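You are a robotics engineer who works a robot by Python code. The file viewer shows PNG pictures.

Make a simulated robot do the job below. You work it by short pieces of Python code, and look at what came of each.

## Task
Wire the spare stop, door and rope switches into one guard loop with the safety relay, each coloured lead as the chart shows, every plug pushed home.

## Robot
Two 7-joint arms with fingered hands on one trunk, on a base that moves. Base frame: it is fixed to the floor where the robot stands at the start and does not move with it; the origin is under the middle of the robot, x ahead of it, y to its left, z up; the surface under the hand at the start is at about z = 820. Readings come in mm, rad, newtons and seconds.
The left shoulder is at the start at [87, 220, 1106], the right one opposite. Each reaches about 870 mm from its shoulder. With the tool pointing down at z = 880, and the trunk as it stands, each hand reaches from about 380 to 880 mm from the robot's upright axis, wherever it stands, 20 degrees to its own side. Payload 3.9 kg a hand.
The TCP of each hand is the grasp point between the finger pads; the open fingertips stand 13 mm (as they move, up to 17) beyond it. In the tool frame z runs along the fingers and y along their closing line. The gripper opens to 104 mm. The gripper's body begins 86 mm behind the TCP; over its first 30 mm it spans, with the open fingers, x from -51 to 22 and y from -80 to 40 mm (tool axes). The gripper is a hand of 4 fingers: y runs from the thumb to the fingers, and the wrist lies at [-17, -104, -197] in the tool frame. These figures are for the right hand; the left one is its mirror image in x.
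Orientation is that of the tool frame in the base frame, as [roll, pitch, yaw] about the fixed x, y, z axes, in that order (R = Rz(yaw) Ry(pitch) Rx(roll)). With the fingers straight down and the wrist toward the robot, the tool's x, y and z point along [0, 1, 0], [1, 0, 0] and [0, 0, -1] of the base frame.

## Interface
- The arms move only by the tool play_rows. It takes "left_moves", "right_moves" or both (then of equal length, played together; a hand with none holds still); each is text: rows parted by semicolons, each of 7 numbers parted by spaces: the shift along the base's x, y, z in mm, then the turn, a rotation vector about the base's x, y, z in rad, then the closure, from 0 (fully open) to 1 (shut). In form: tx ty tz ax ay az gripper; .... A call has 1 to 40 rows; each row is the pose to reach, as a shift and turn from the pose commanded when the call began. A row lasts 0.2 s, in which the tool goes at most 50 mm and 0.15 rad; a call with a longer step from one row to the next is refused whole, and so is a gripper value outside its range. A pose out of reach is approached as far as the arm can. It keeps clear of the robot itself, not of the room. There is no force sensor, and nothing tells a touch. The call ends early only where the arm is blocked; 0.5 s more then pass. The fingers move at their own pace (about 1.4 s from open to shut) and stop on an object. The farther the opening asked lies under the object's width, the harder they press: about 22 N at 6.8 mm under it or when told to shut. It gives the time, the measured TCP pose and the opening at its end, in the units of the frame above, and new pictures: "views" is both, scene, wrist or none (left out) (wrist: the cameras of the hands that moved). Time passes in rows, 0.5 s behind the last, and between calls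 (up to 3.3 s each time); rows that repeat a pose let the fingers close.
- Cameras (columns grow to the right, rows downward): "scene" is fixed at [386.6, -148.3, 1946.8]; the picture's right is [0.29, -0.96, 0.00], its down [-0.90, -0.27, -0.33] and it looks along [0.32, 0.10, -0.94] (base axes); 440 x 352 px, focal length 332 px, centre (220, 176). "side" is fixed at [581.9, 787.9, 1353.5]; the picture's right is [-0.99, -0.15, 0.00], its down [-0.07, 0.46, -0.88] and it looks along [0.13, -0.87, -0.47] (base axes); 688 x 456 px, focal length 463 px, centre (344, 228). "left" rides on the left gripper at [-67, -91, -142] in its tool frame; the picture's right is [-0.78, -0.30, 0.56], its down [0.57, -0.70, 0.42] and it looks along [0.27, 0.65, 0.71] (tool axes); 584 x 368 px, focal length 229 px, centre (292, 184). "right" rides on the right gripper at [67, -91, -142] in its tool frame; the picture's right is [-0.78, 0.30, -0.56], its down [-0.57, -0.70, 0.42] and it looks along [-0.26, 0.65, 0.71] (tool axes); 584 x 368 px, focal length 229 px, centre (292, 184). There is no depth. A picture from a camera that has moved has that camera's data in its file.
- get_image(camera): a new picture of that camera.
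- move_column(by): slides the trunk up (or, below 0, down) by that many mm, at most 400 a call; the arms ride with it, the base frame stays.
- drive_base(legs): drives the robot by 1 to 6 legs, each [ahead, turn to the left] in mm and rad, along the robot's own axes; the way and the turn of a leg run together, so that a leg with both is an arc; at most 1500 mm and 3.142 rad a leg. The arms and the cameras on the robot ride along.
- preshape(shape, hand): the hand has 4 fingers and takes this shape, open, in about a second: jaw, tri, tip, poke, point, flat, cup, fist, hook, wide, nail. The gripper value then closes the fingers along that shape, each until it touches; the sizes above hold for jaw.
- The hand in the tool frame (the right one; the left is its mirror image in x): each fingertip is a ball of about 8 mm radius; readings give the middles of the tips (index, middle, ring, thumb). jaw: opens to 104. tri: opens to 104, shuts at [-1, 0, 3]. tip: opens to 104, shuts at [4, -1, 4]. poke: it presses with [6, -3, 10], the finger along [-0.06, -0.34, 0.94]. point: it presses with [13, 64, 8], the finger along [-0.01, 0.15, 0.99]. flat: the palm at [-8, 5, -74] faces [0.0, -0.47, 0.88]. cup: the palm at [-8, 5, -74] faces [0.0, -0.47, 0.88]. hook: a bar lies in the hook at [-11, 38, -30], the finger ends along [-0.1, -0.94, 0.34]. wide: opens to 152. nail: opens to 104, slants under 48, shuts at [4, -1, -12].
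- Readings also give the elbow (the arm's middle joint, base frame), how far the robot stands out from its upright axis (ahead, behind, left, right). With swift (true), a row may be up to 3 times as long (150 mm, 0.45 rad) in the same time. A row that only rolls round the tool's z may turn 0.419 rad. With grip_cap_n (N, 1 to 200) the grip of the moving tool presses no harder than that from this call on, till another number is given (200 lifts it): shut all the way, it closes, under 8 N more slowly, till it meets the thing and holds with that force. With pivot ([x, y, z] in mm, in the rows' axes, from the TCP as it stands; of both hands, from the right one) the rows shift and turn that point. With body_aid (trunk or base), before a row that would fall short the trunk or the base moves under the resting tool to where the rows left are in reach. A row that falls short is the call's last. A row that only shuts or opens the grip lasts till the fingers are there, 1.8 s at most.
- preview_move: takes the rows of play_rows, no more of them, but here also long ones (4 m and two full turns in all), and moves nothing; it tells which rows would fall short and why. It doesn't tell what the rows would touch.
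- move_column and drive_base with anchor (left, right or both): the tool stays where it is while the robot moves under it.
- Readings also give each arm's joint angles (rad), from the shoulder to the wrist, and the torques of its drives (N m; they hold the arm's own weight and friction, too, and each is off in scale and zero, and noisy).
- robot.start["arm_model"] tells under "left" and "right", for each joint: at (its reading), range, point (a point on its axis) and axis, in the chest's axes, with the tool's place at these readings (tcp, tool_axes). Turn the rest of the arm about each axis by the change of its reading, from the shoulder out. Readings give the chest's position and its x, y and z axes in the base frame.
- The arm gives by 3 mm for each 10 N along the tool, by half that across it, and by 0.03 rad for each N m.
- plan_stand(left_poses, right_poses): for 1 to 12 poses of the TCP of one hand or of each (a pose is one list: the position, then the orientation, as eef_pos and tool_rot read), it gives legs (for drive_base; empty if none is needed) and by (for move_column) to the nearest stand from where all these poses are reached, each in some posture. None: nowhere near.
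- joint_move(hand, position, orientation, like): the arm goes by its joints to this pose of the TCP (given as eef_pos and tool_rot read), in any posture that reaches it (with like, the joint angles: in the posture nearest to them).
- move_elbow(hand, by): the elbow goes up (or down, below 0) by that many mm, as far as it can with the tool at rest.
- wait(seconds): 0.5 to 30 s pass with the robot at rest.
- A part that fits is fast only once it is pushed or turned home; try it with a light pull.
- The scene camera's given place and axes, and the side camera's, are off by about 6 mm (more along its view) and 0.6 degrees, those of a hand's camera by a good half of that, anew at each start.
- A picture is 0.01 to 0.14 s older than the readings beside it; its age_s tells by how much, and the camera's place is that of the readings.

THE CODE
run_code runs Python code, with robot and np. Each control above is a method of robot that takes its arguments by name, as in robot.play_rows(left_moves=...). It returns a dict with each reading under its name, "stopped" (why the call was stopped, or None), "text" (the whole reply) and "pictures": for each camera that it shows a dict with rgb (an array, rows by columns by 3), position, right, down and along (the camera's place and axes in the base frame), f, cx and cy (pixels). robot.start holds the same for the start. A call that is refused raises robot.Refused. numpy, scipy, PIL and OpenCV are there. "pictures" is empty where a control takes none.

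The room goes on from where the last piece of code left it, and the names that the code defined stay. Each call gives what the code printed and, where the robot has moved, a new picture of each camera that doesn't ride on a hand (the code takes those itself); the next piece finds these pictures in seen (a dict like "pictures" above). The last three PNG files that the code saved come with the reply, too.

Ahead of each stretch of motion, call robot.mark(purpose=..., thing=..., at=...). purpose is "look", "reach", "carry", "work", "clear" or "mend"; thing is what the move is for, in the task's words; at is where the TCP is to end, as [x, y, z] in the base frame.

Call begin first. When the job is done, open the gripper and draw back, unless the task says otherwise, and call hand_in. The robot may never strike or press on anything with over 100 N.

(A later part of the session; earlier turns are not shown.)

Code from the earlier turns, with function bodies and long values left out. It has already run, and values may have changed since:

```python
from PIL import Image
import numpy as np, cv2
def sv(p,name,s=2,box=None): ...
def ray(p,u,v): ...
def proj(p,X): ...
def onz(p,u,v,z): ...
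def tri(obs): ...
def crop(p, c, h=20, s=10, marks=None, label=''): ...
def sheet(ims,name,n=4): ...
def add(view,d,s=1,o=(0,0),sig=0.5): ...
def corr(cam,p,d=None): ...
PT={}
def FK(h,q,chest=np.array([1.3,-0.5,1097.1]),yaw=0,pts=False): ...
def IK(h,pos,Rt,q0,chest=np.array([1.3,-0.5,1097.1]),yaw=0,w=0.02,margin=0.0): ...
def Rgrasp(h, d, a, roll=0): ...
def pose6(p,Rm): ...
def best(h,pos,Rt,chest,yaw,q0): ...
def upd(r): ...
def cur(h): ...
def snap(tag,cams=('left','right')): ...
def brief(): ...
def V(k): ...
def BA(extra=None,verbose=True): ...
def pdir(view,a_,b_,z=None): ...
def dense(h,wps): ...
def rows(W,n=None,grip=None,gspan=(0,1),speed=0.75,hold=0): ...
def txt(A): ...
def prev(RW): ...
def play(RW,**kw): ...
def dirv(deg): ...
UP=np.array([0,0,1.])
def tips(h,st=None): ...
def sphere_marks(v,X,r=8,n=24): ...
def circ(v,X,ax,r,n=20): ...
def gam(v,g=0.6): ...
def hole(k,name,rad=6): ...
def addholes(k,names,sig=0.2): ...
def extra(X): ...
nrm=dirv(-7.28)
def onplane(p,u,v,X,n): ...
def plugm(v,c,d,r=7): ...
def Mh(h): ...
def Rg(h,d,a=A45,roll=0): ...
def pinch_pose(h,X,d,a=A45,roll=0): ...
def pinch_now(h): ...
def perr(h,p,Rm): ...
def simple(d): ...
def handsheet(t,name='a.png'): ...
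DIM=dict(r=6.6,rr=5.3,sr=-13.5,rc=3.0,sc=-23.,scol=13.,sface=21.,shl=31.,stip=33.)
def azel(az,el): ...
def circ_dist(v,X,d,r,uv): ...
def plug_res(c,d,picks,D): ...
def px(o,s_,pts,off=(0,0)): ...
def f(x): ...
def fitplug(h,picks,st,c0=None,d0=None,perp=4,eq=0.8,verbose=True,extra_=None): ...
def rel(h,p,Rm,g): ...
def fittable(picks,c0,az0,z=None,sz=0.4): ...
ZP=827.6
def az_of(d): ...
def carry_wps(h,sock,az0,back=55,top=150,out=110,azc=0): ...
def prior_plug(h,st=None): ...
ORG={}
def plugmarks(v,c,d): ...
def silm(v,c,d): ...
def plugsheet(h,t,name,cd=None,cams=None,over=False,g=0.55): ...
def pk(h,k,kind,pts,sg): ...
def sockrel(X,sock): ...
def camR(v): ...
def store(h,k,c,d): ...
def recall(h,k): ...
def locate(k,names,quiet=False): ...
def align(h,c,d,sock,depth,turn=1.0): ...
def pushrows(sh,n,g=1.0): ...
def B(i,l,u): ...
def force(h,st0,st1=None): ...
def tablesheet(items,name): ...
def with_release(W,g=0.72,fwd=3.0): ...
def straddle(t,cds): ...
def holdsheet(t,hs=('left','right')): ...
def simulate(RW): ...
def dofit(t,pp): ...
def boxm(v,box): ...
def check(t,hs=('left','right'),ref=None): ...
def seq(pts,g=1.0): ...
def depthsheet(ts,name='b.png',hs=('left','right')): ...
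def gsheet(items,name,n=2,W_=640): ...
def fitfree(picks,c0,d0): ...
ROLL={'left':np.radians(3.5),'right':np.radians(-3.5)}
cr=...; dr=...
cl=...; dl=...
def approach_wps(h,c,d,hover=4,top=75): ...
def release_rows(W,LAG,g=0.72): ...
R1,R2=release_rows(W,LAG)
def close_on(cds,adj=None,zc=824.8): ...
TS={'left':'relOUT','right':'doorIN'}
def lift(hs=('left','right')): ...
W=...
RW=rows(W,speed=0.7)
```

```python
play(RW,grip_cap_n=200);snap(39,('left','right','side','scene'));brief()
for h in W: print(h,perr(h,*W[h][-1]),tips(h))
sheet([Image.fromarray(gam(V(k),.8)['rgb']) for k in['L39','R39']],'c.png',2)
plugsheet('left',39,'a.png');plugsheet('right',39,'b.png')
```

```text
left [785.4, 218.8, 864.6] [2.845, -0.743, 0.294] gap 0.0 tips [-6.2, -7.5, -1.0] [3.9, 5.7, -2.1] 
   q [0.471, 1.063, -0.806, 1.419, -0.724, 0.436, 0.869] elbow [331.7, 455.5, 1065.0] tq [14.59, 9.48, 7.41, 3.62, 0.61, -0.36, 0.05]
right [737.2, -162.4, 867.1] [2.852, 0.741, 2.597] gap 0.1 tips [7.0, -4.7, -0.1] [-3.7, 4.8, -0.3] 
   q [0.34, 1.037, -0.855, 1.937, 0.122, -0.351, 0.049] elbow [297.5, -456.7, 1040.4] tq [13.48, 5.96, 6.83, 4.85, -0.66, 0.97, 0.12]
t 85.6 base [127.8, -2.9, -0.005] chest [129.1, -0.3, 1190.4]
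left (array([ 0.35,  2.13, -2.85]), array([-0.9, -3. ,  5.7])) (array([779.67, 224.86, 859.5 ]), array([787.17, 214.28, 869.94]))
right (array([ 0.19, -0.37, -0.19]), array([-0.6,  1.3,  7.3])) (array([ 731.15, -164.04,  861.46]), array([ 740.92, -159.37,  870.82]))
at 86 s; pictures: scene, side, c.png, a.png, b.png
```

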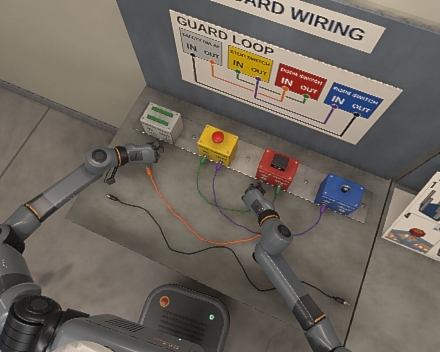

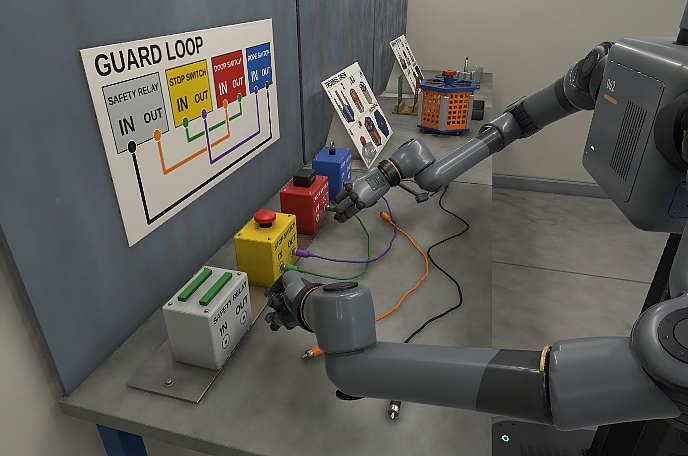

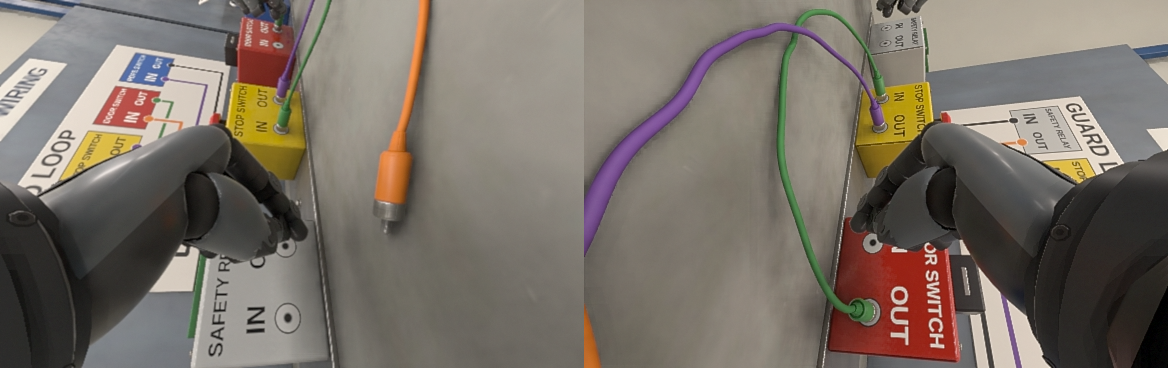

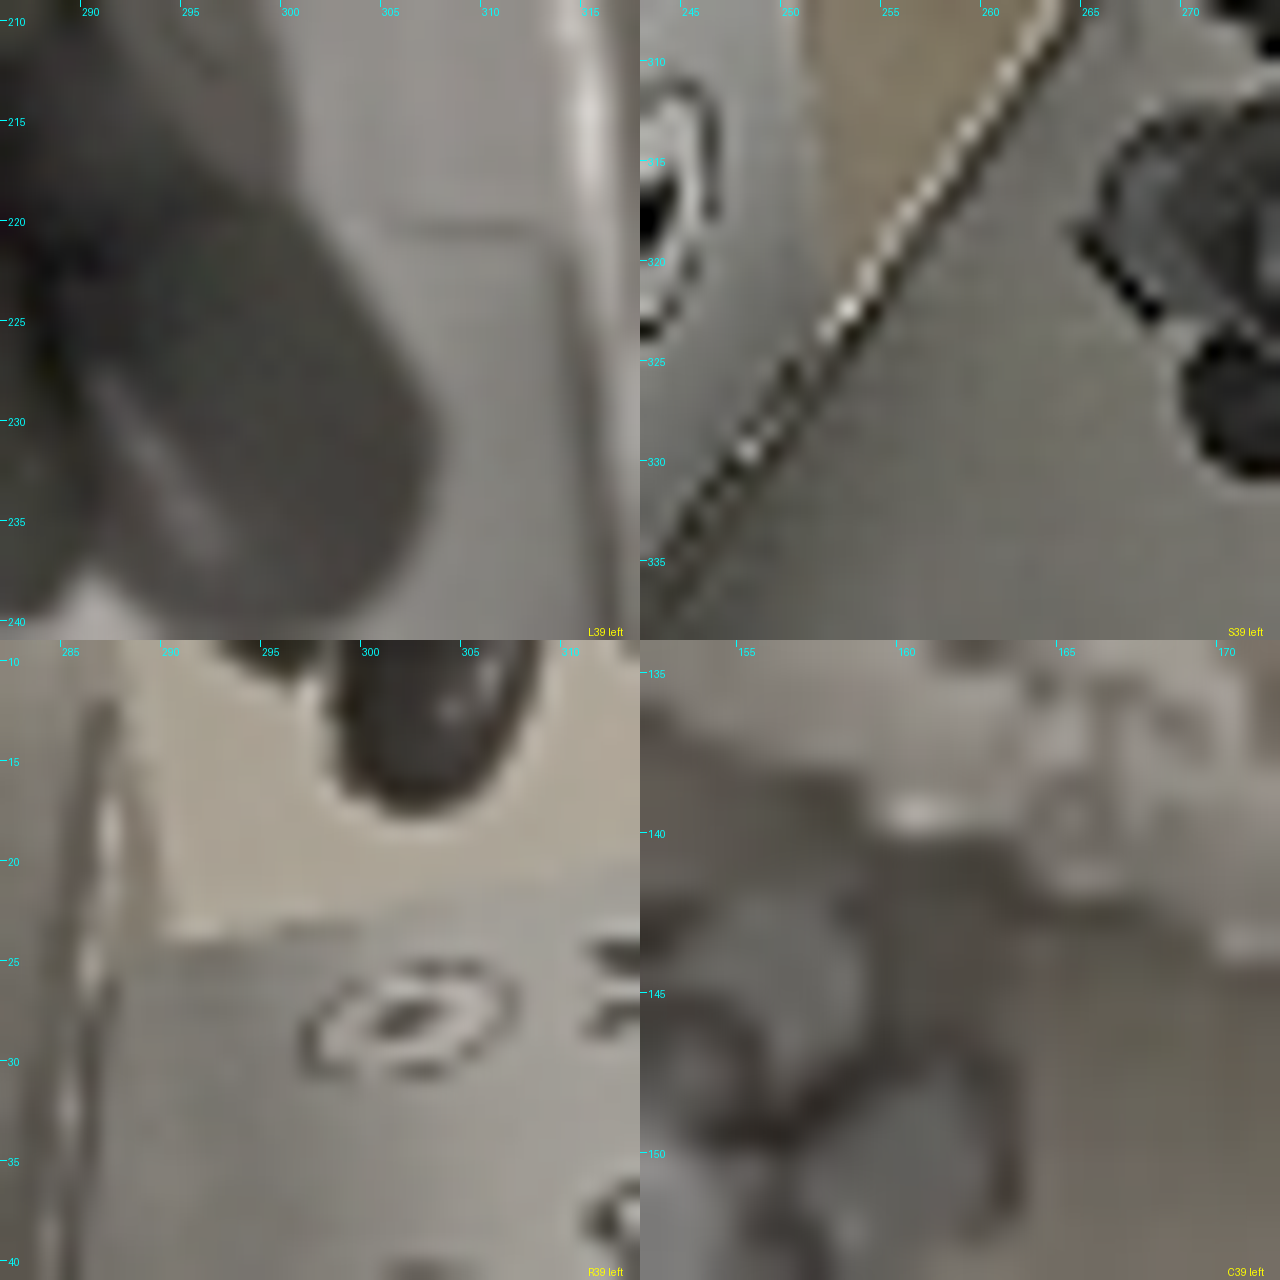

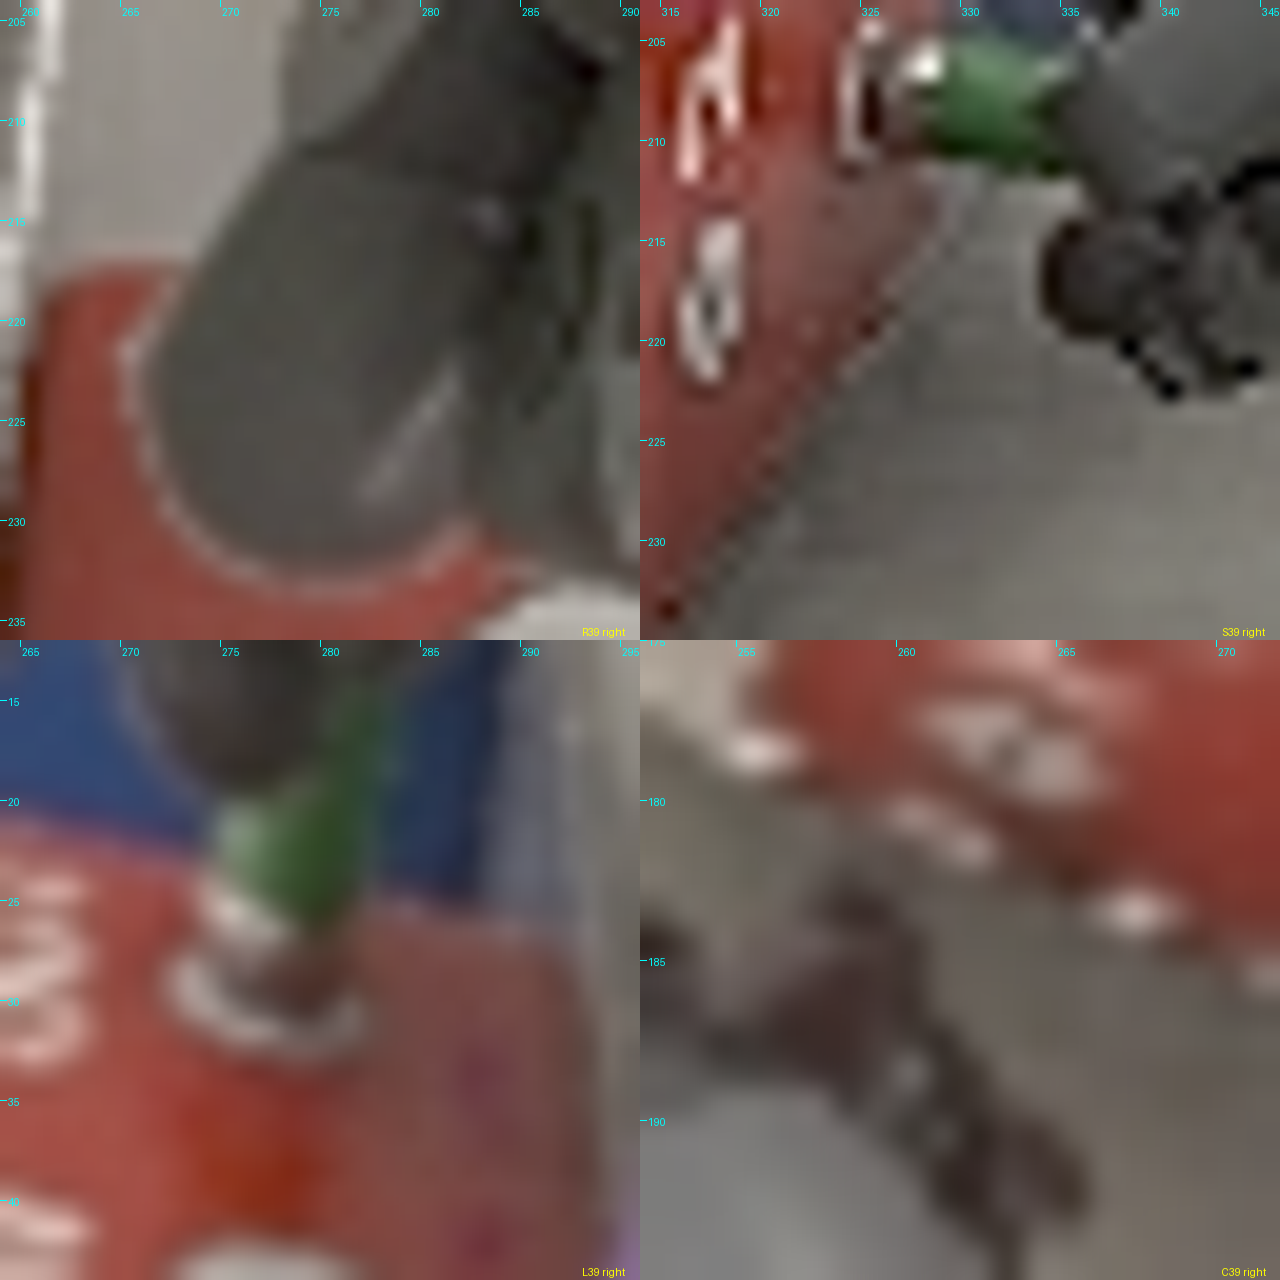

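```python
locate('L39',['relIN','doorIN']);locate('R39',['relIN','relOUT','doorIN'])
oL=onz(V('L39'),393,177,ZP);oR=onz(V('S39'),387,216,ZP);print(oL,oR)
gsheet([('oL','L39',oL,64,None),('oL','C39',oL,16,None),('oR','S39',oR,16,None),('oR','C39',oR,32,None)],'a.png')
sv(gam(V('C39'),.8),'b.png',5,(95,130,375,320))
```

```text
L39 relIN [-1.4 -0.3] 111;  L39 doorIN [-0.3 -0.1] 24; -> [ 0.7  0.1 -0.1 -0.3  1.2 -0.7]
  R39 relIN [0.3 0.5] 23;  R39 relOUT [0.4 0.5] 31;  R39 doorIN [ 1.1 -0.4] 96; -> [-0.6  0.3 -0.5  0.8 -1.   0.7]
[706.53 232.1  827.6 ] [ 630.63 -265.93  827.6 ]
at 86 s; pictures: a.png, b.png
```

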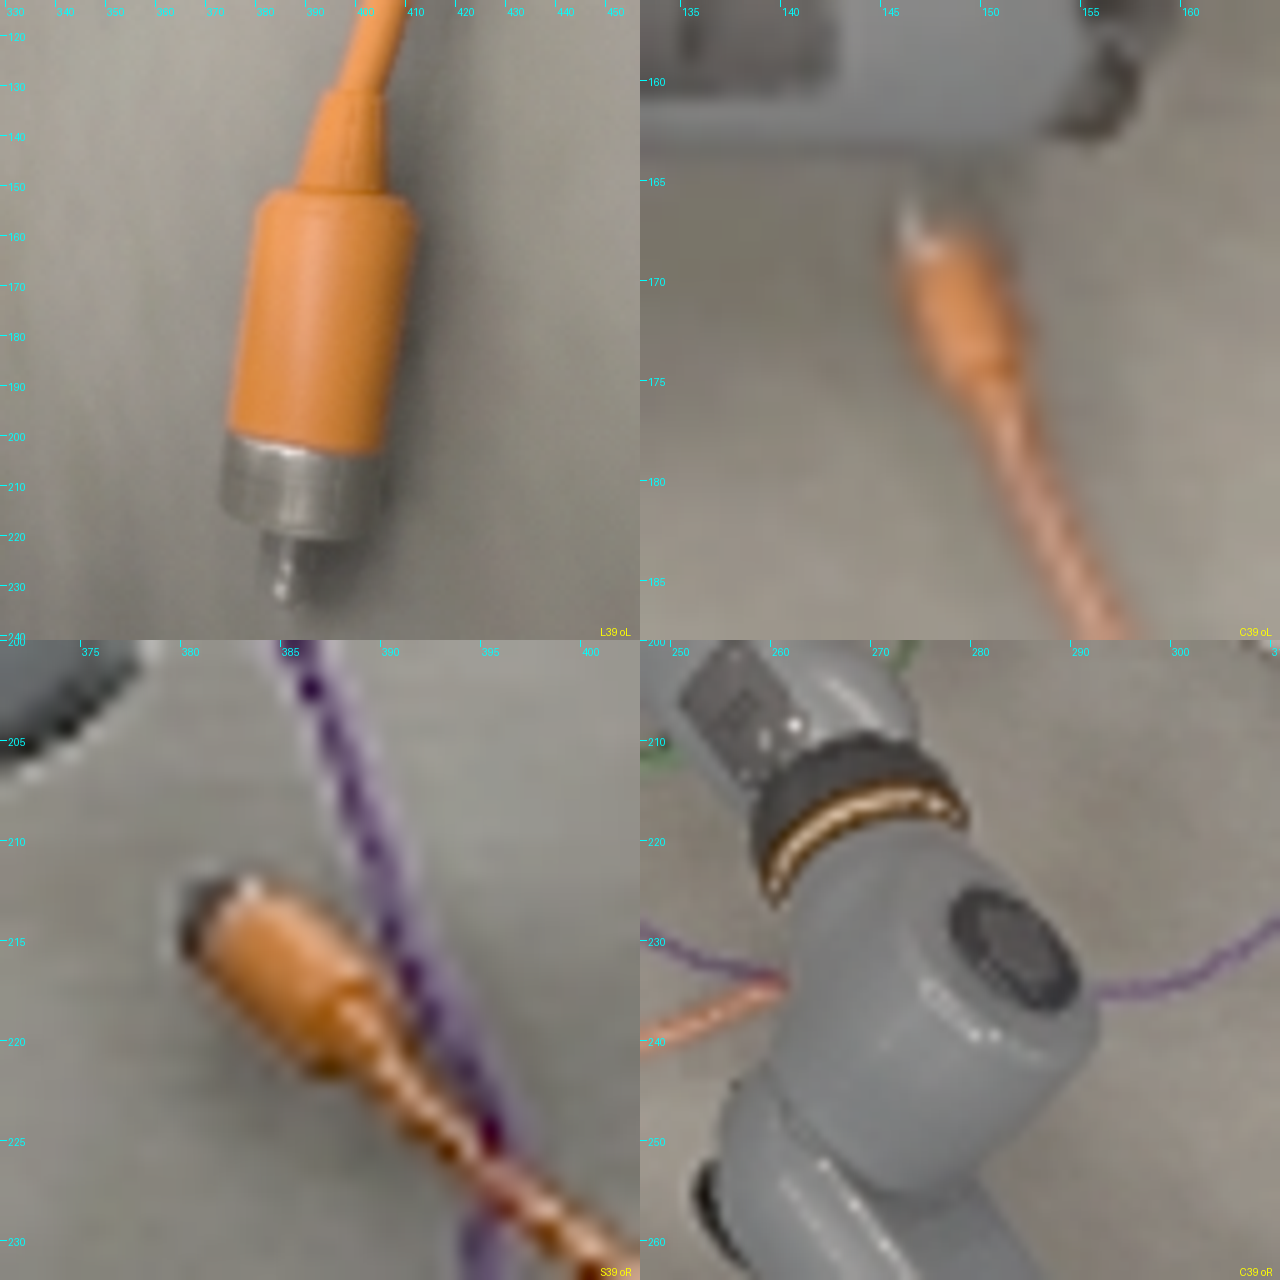

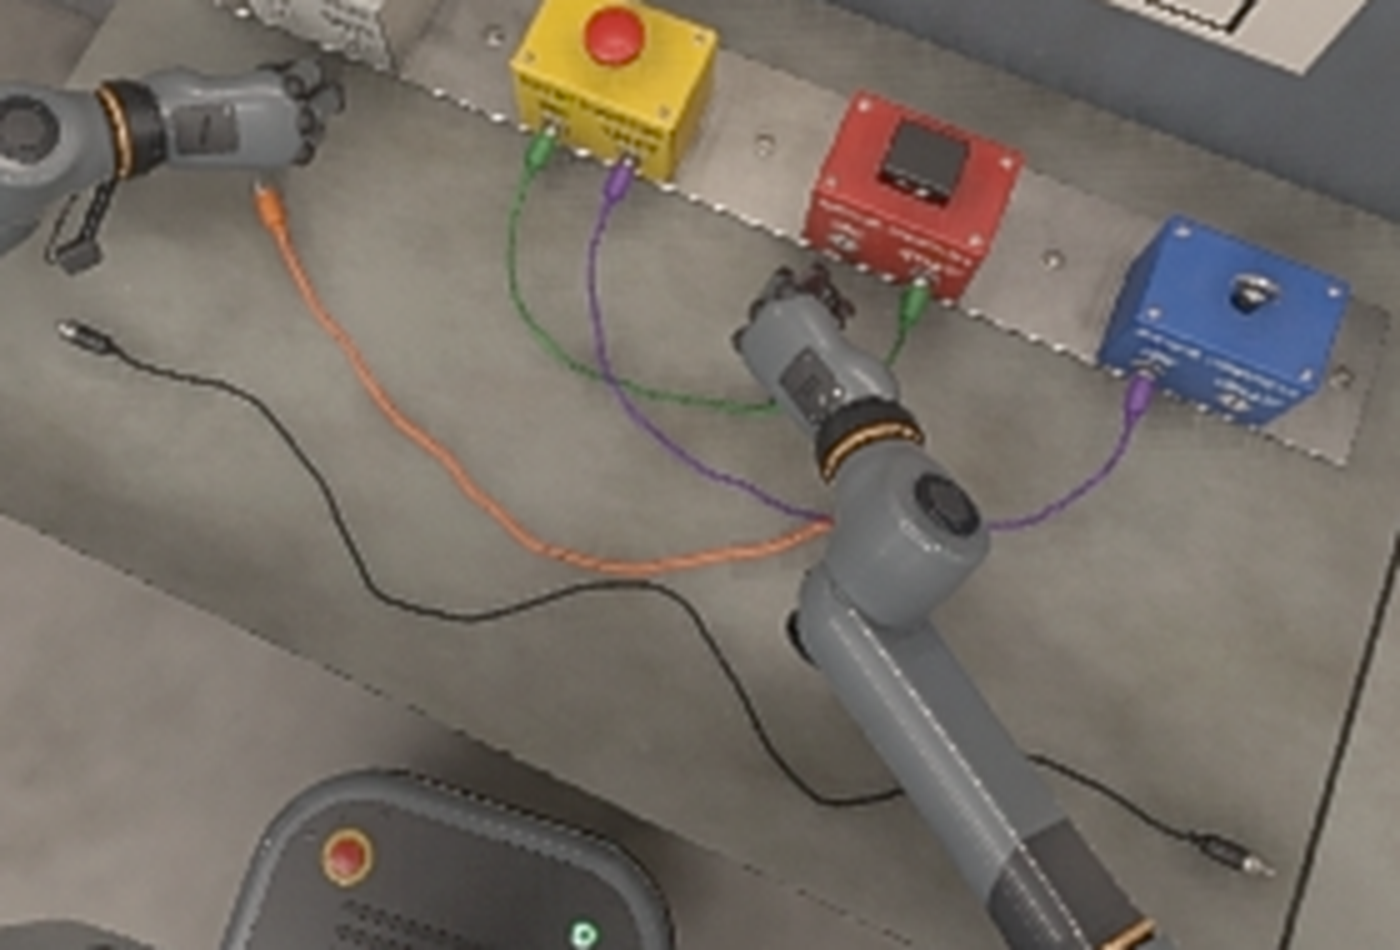

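```python
h='oL';cl,dl=fittable([pk(h,'L39','sil',[(252,230),(229,420),(416,240),(386,440)],.6),pk(h,'L39','col',[(260,442),(310,451),(360,455)],.7),pk(h,'L39','stip',[(282,607)],1.0),pk(h,'L39','ring',[(345,192)],1.0),pk(h,'C39',0,[(955,310)],.5)],oL,50)
h='oR';cr,dr=fittable([pk(h,'S39','sr',[(345,1025)],.5),pk(h,'S39','sil',[(205,975),(290,1060),(290,895),(380,975)],.4),pk(h,'S39','col',[(205,930),(235,900)],.5),pk(h,'S39','sc',[(390,1068)],.8)],oR,-60)
o,s_,off=ORG[('oR','S39')]
for uv in px(o,s_,[(300,660),(335,745),(375,850),(420,990),(490,1130),(485,1250)],off):
    X=onz(V('S39'),*uv,823);e=X-cr;print(X,'along',round(e@dr,1),'across',round(np.cross(dr,e)[2],1))
for uv in [(700,470),(780,505),(820,520),(1000,525),(1050,515)]:
    X=onz(V('C39'),95+uv[0]/5,130+uv[1]/5,823);e=X-cr;print(X,'along',round(e@dr,1),'across',round(np.cross(dr,e)[2],1))
gsheet([('oL','L39',oL,64,(cl,dl)),('oR','S39',oR,16,(cr,dr))],'a.png')
```

```text
c [705.78 231.86 827.67] az 42.2 cost 5.0 [ 2.1  1.4  1.2  1.2  0.1  0.  -0.  -0.5  1.5  0.4  0.4  1.4  0.2]
c [ 632.7  -258.77  827.61] az -58.9 cost 0.9 [ 0.2  0.1  0.1  0.8  0.5  0.5  0.3 -0.  -0.5 -0.6  0. ]
[ 639.87 -366.32  823.  ] along 95.8 across -49.4
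[ 633.39 -339.82  823.  ] along 69.8 across -41.3
[ 626.14 -308.39  823.  ] along 39.1 across -31.3
[ 618.01 -268.52  823.  ] along 0.8 across -17.6
[ 607.31 -231.39  823.  ] along -36.6 across -7.6
[ 606.32 -200.12  823.  ] along -63.8 across 7.7
[ 614.29 -115.75  823.  ] along -132.0 across 58.1
[ 606.77 -174.09  823.  ] along -85.9 across 21.6
[ 604.68 -202.5   823.  ] along -62.6 across 5.1
[ 636.01 -319.08  823.  ] along 53.3 across -28.3
[ 652.19 -349.78  823.  ] along 88.0 across -30.3
at 86 s; pictures: a.png
```

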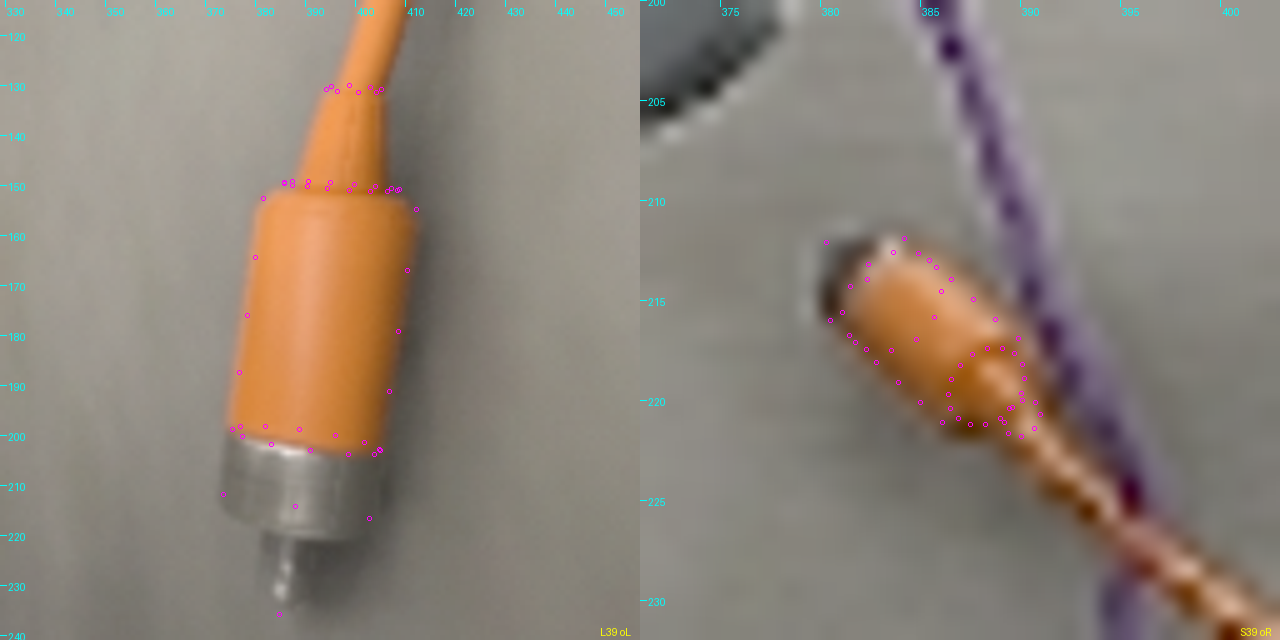

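```python
DIM['r']=7.3
def hop_wps(h,c,d,hover,top):
    X0=pinch_now(h);g=c-4.5*d;g[2]=828.6;az1=az_of(d);az0=-7.28
    X1=X0+(g-X0)*[.15,.08,0]+UP*top*.8
    X2=X0+(g-X0)*[.7,.65,0]+UP*top
    X3=g+(X0-g)*[.03,.03,0]+UP*(hover+25)
    return [pinch_pose(h,X1,dirv(az0+(az1-az0)*0.1)),pinch_pose(h,X2,dirv(az0+(az1-az0)*0.7)),pinch_pose(h,X3,d,roll=ROLL[h]),pinch_pose(h,g+UP*hover,d,roll=ROLL[h])]
W={'left':hop_wps('left',cl,dl,4,12),'right':hop_wps('right',cr,dr,12,36)}
RW=rows(W,speed=0.7,grip=0.73,gspan=(0,0.25));prev(RW);E=simulate(RW)
robot.mark(purpose='mend',thing='orange lead: pick both slipped plugs up again',at=[float(v) for v in W['left'][-1][0]])
play(RW,grip_cap_n=6);snap(40,('left','right','side','scene'));brief()
for h in W: print(h,perr(h,*W[h][-1]),tips(h))
straddle(40,{'left':(cl,dl),'right':(cr,dr)})
sheet([Image.fromarray(gam(V(k),.8)['rgb']) for k in['L40','R40']],'b.png',2)
```

```text
13 rows: every row is in reach
left fingertips at the last pose, as now bent (base frame): [[694.0, 229.0, 837.0], [677.0, 211.0, 887.0], [675.0, 221.0, 906.0], [706.0, 227.0, 846.0]]
right fingertips at the last pose, as now bent (base frame): [[625.0, -253.0, 841.0], [613.0, -232.0, 890.0], [607.0, -240.0, 910.0], [636.0, -255.0, 850.0]]
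left elbow min z 1067.0 at [ 328.  456. 1067.] end [ 335.  469. 1104.] q end [ 0.62  1.21 -1.35  1.99 -0.34 -0.93  0.98] err 0.0
right elbow min z 972.0 at [ 206. -416.  972.] end [ 206. -416.  972.] q end [-0.05  0.79 -0.71  2.12 -0.52 -1.16  0.51] err 0.0
wrists min dist 402.0
left [702.1, 228.2, 841.2] [2.923, -0.755, 1.047] gap 28.1 tips [-8.9, 21.0, 3.5] [0.3, -22.0, 2.9] 
   q [0.785, 1.257, -1.529, 2.016, -0.335, -0.942, 1.089] elbow [353.7, 468.8, 1132.1] tq [11.56, 6.76, 6.51, 3.48, -1.02, -0.35, 0.06]
right [630.6, -254.9, 846.8] [2.929, 0.76, 1.821] gap 26.7 tips [9.2, 20.6, 3.8] [0.4, -22.9, 3.1] 
   q [-0.042, 0.801, -0.719, 2.129, -0.518, -1.175, 0.518] elbow [206.8, -418.4, 976.1] tq [8.79, 3.94, 4.46, 6.62, -1.14, 0.25, 0.11]
t 88.7 base [127.9, -2.9, -0.005] chest [128.7, -0.5, 1188.5]
left (array([ 0.16, -1.23,  3.07]), array([-5.9,  0.7,  0.4])) (array([716.88, 211.28, 835.93]), array([686.76, 243.33, 835.87]))
right (array([0.09, 0.46, 0.67]), array([ 1.1, -0.3,  0.9])) (array([ 649.13, -242.83,  840.92]), array([ 610.82, -265.25,  840.83]))
at 89 s; pictures: scene, side, a.png, b.png
```

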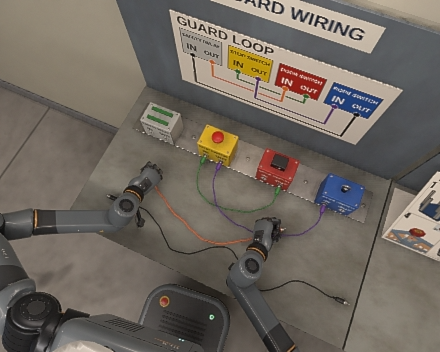

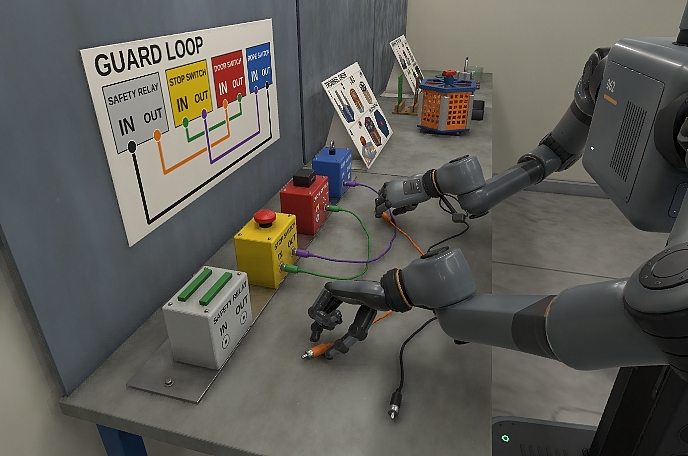

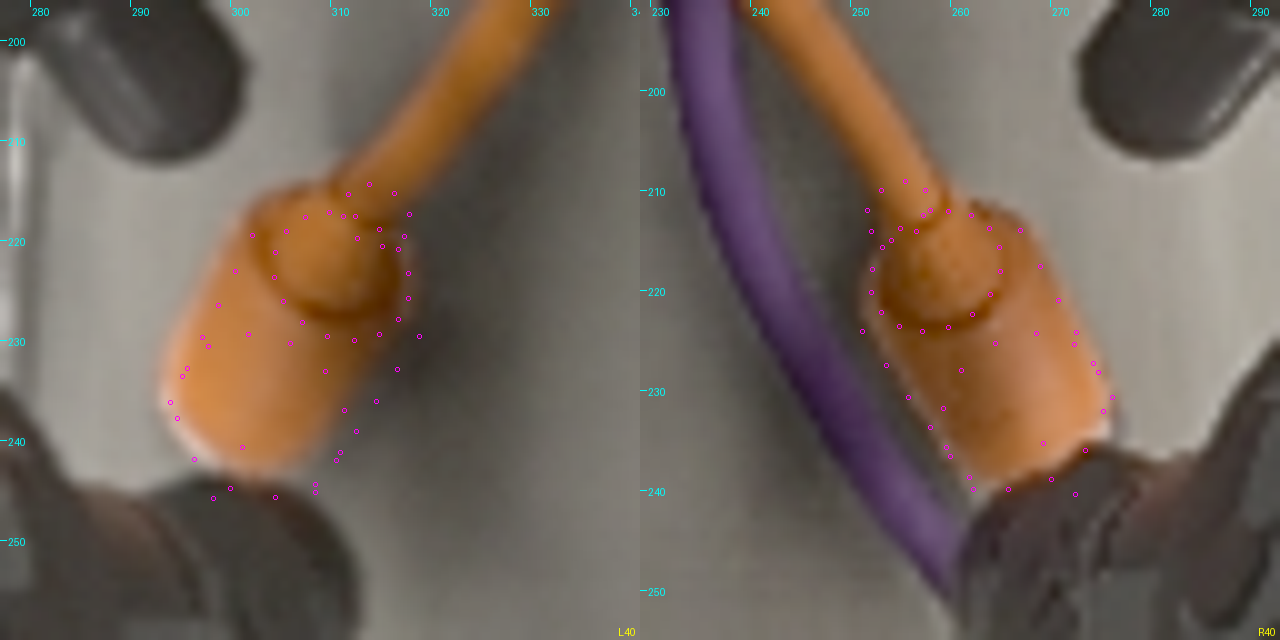

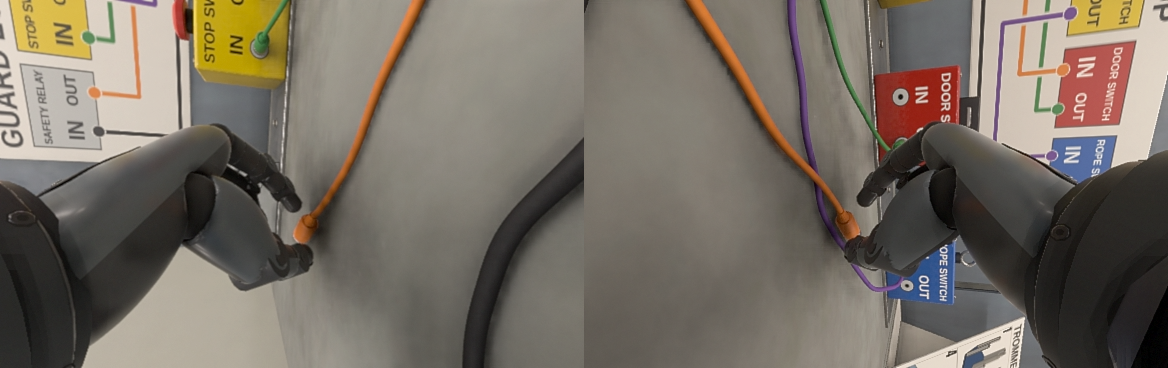

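```python
g=cl-4.5*dl+dirv(42.2-90)*1.0;g[2]=825.6
eL=np.array(rel('left',*pinch_pose('left',g,dl,roll=ROLL['left']),0.8))
side=dirv(-58.9+90);Rw=[]
for s_,z,c_ in[(0.5,837,0.77),(3,835.3,0.79),(11,835.3,0.79),(19,835.3,0.79),(18.5,832,0.78),(17,828.5,0.78)]:
    g=cr-4.5*dr+side*s_;g[2]=z;Rw.append(rel('right',*pinch_pose('right',g,dr,roll=ROLL['right']),c_))
Lw=[np.r_[eL[:6]*.3,.74],np.r_[eL[:6]*.7,.77],eL]+[np.r_[eL[:6],1]]*3
play({'left':np.array(Lw),'right':np.array(Rw)},grip_cap_n=6);snap(41,('left','right','side'));brief()
straddle(41,{'right':(cr+side*16,dr)});import shutil;shutil.copy('a.png','b.png');holdsheet(41)
```

```text
left [702.9, 226.4, 834.9] [2.919, -0.763, 1.046] gap 18.1 tips [-7.9, 13.2, 2.5] [0.2, -13.6, 2.0] 
   q [0.775, 1.234, -1.529, 1.988, -0.354, -0.944, 1.094] elbow [354.8, 464.5, 1127.3] tq [9.24, 7.23, 4.28, 2.86, 0.01, -0.26, 0.04]
right [644.7, -245.1, 836.2] [2.924, 0.76, 1.818] gap 21.5 tips [7.8, 18.8, 5.0] [-0.1, -19.6, 2.4] 
   q [0.005, 0.756, -0.74, 2.054, -0.529, -1.161, 0.524] elbow [219.1, -408.5, 963.1] tq [7.23, 4.2, 3.91, 5.9, -0.75, 0.17, 0.13]
t 90.4 base [127.9, -2.9, -0.005] chest [128.2, -0.9, 1188.5]
left tips [711.49 214.45 829.78] [693.59 235.91 831.46] dist 28.0 gap 18.1
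right tips [ 662.3  -235.41  830.23] [ 627.77 -254.12  831.5 ] dist 39.3 gap 21.5
at 90 s; pictures: scene, side, b.png, a.png
```

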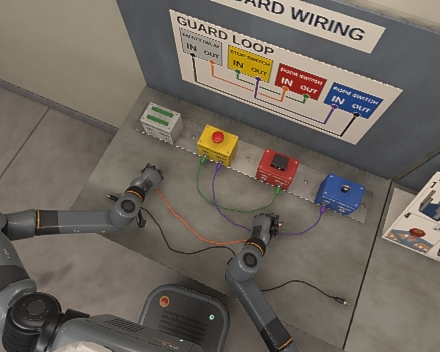

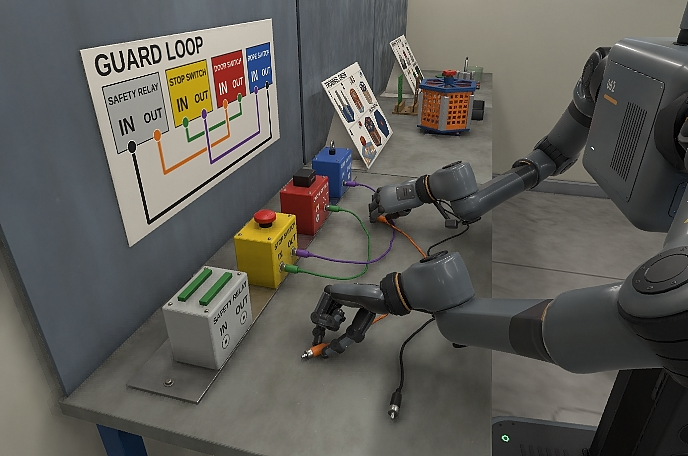

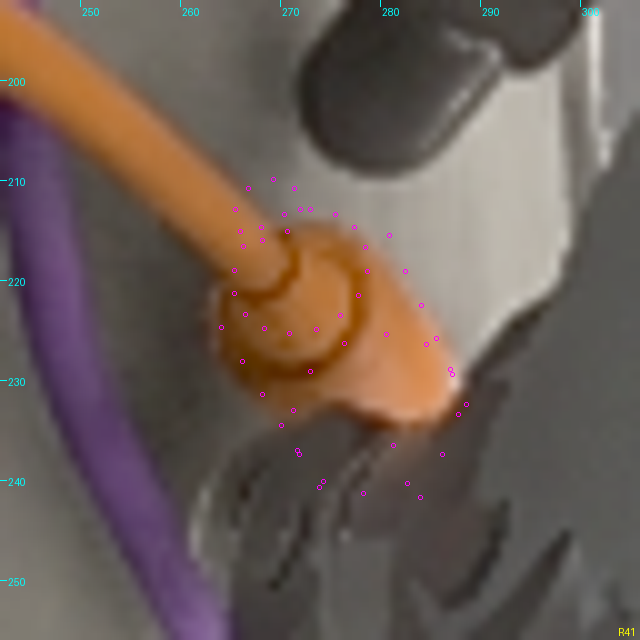

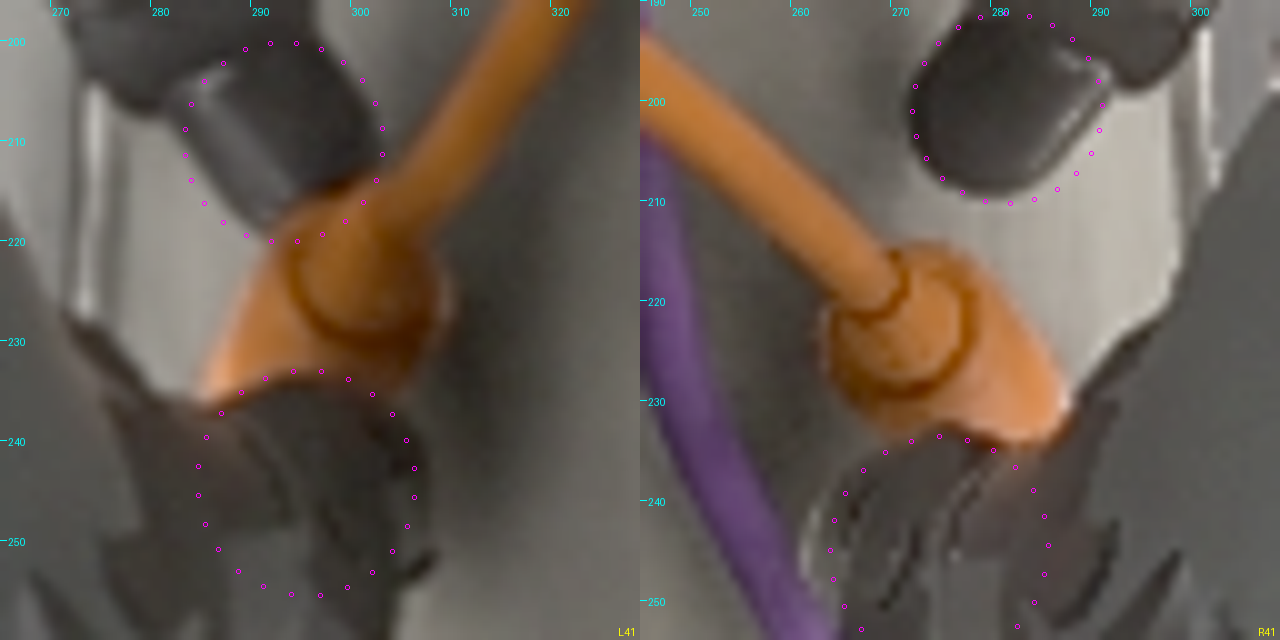

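```python
h='right';cr,dr=fittable([pk(h,'R41','ring',[(225,325),(255,370),(310,370),(350,325),(345,265)],.4),pk(h,'R41','cone',[(245,295),(285,280),(295,255)],.4),pk(h,'R41','sil',[(215,360),(275,425),(375,255),(450,365)],.4),pk(h,'R41','col',[(455,385),(440,412),(400,422)],.5)],cr+side*16,-50)
g=cr-4.5*dr;g[2]=826.3
e=np.array(rel('right',*pinch_pose('right',g,dr,roll=ROLL['right']),0.8));print(e,az_of(dr))
if np.linalg.norm(e[:2])<7 and abs(e[5])<0.26:
    play({'right':np.array([np.r_[e[:6]*[.5,.5,0,.5,.5,.5],.785],e,np.r_[e[:6],1]])},grip_cap_n=6)
    snap(42,('left','right'));brief();holdsheet(42)
```

```text
c [ 646.31 -251.5   827.07] az -50.4 cost 14.3 [ 0.   0.9  0.5 -0.7 -0.7 -0.2  0.7  1.8 -1.3 -0.3  0.2 -0.7 -0.2 -2.9 -9.3 -1.3]
[-1.05 -3.35 -4.37 -0.    0.    0.15  0.8 ] -50.44709625266537
left [702.4, 226.5, 835.2] [2.917, -0.763, 1.047] gap 13.9 tips [-8.3, 12.1, 3.6] [-0.3, -12.8, 1.9] 
   q [0.775, 1.234, -1.529, 1.988, -0.356, -0.944, 1.094] elbow [354.8, 464.5, 1127.3] tq [9.18, 7.77, 4.3, 2.61, 0.11, -0.32, 0.01]
right [643.7, -248.7, 834.1] [2.925, 0.77, 1.962] gap 20.5 tips [8.8, 15.2, 3.2] [0.0, -11.6, 1.4] 
   q [-0.042, 0.859, -0.721, 2.091, -0.497, -0.995, 0.501] elbow [208.7, -430.3, 983.0] tq [2.64, 4.27, 1.83, 3.96, 0.94, -0.32, 0.14]
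t 91.8 base [127.9, -2.9, -0.005] chest [128.8, 0.0, 1189.3]
left tips [710.59 215.49 828.88] [693.48 235.16 831.59] dist 26.2 gap 13.9
right tips [ 655.61 -236.85  828.08] [ 634.53 -255.39  831.33] dist 28.3 gap 20.5
at 92 s; pictures: scene, side, a.png
```

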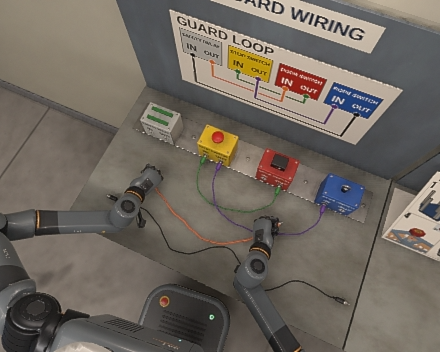

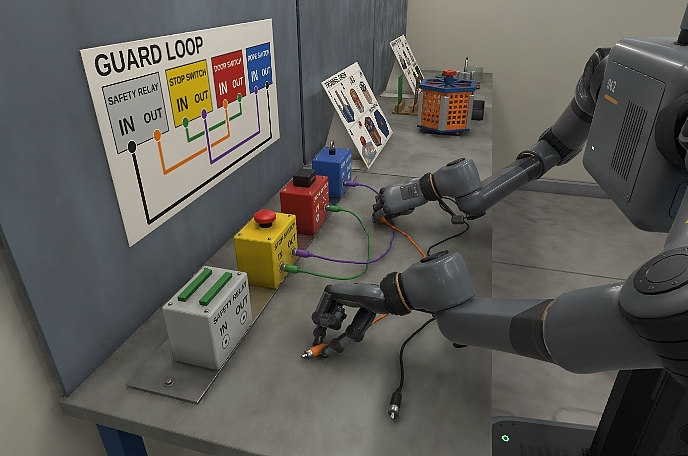

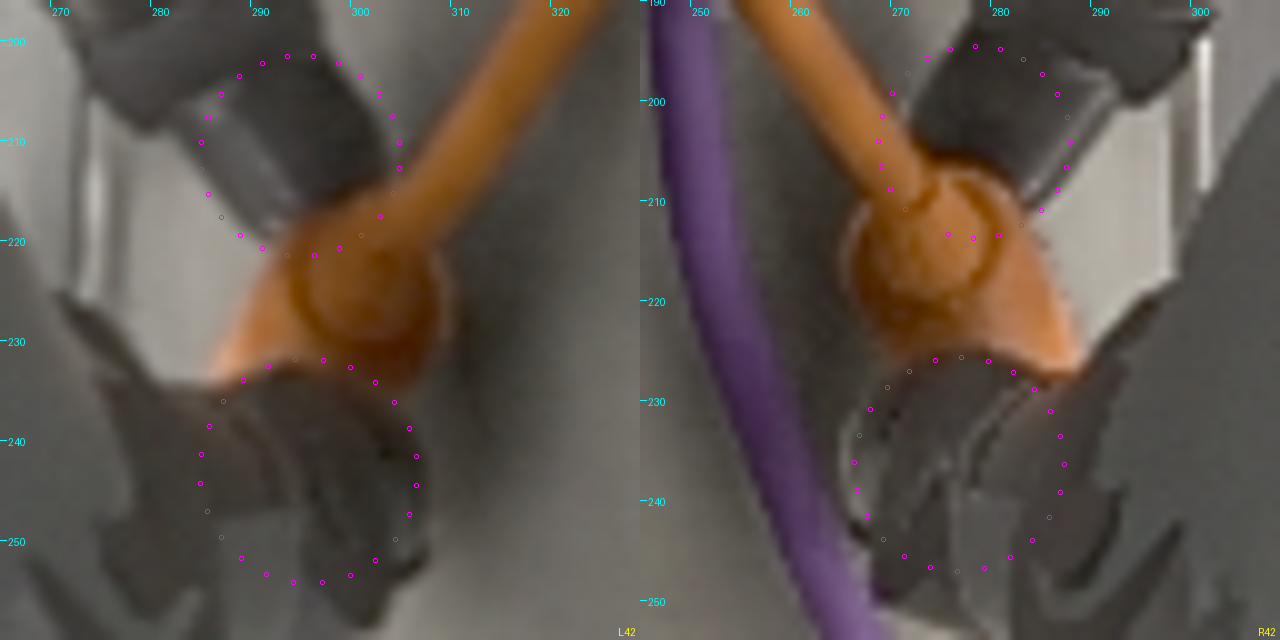

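```python
robot.mark(purpose='carry',thing='orange lead to safety relay OUT and door switch IN',at=[float(v) for v in PT['relOUT']-nrm*52])
lift();snap(43,('left','right'));holdsheet(43);shutil.copy('a.png','d.png')
def low_wps(h,sock,az0,back=52,top=885,azc=0):
    X0=pinch_now(h);X3=PT[sock]-nrm*back+2.5*UP;az1=-7.28+azc
    X1=X0+(X3-X0)*[.35,.5,0];X1[2]=top
    X2=X3-nrm*18;X2[2]=(top+X3[2])/2
    return [pinch_pose(h,X1,dirv(az0+(az1-az0)*0.5)),pinch_pose(h,X2,dirv(az0+(az1-az0)*0.95)),pinch_pose(h,X3,dirv(az1))]
ok=all(25<np.linalg.norm(np.subtract(*tips(h)))<31 for h in TS)
if ok:
    W={'left':low_wps('left','relOUT',42.2,top=872,azc=1),'right':low_wps('right','doorIN',-50.4,top=885,azc=-2)}
    RW=rows(W,speed=0.6);prev(RW)
    play(RW,grip_cap_n=8);snap(44,('left','right','side','scene'));brief()
    for h in W: print(h,perr(h,*W[h][-1]),tips(h))
    plugsheet('left',44,'a.png');plugsheet('right',44,'b.png');sheet([Image.fromarray(gam(V(k),.8)['rgb']) for k in['L44','R44']],'c.png',2)
```

```text
left tips [709.76 218.12 850.19] [691.64 239.44 851.22] dist 28.0 gap 12.9
right tips [ 654.45 -239.56  850.51] [ 632.29 -257.04  853.29] dist 28.4 gap 16.3
13 rows: every row is in reach
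left fingertips at the last pose, as now bent (base frame): [[783.0, 203.0, 861.0], [756.0, 228.0, 911.0], [764.0, 235.0, 929.0], [786.0, 231.0, 861.0]]
right fingertips at the last pose, as now bent (base frame): [[740.0, -147.0, 859.0], [706.0, -166.0, 909.0], [713.0, -175.0, 926.0], [735.0, -175.0, 860.0]]
left [786.8, 216.2, 865.8] [2.847, -0.744, 0.253] gap 10.9 tips [-8.3, 12.1, 3.6] [-1.1, -14.0, 3.0] 
   q [0.429, 0.983, -0.674, 1.365, -0.892, 0.553, 0.932] elbow [330.3, 440.2, 1045.6] tq [15.19, 8.8, 7.21, 3.95, 0.75, -0.33, 0.03]
right [738.1, -161.7, 863.4] [2.846, 0.74, 2.627] gap 12.8 tips [7.7, 13.8, 4.0] [0.8, -12.2, 3.1] 
   q [0.394, 1.084, -0.922, 1.915, 0.087, -0.284, 0.127] elbow [305.4, -459.4, 1056.5] tq [13.46, 6.05, 7.18, 4.59, -0.75, 0.79, 0.12]
t 96.1 base [127.8, -2.9, -0.005] chest [128.9, 0.3, 1188.3]
left (array([ 1.72, -0.46, -1.65]), array([ 0.7, -3.5,  0.9])) (array([784.  , 202.44, 860.23]), array([787.43, 229.3 , 859.95]))
right (array([ 1.07,  0.31, -3.89]), array([ 3.8, -0.1, -2.2])) (array([ 740.11, -146.33,  858.35]), array([ 736.11, -172.95,  858.05]))
at 96 s; pictures: scene, side, a.png, b.png, c.png
```

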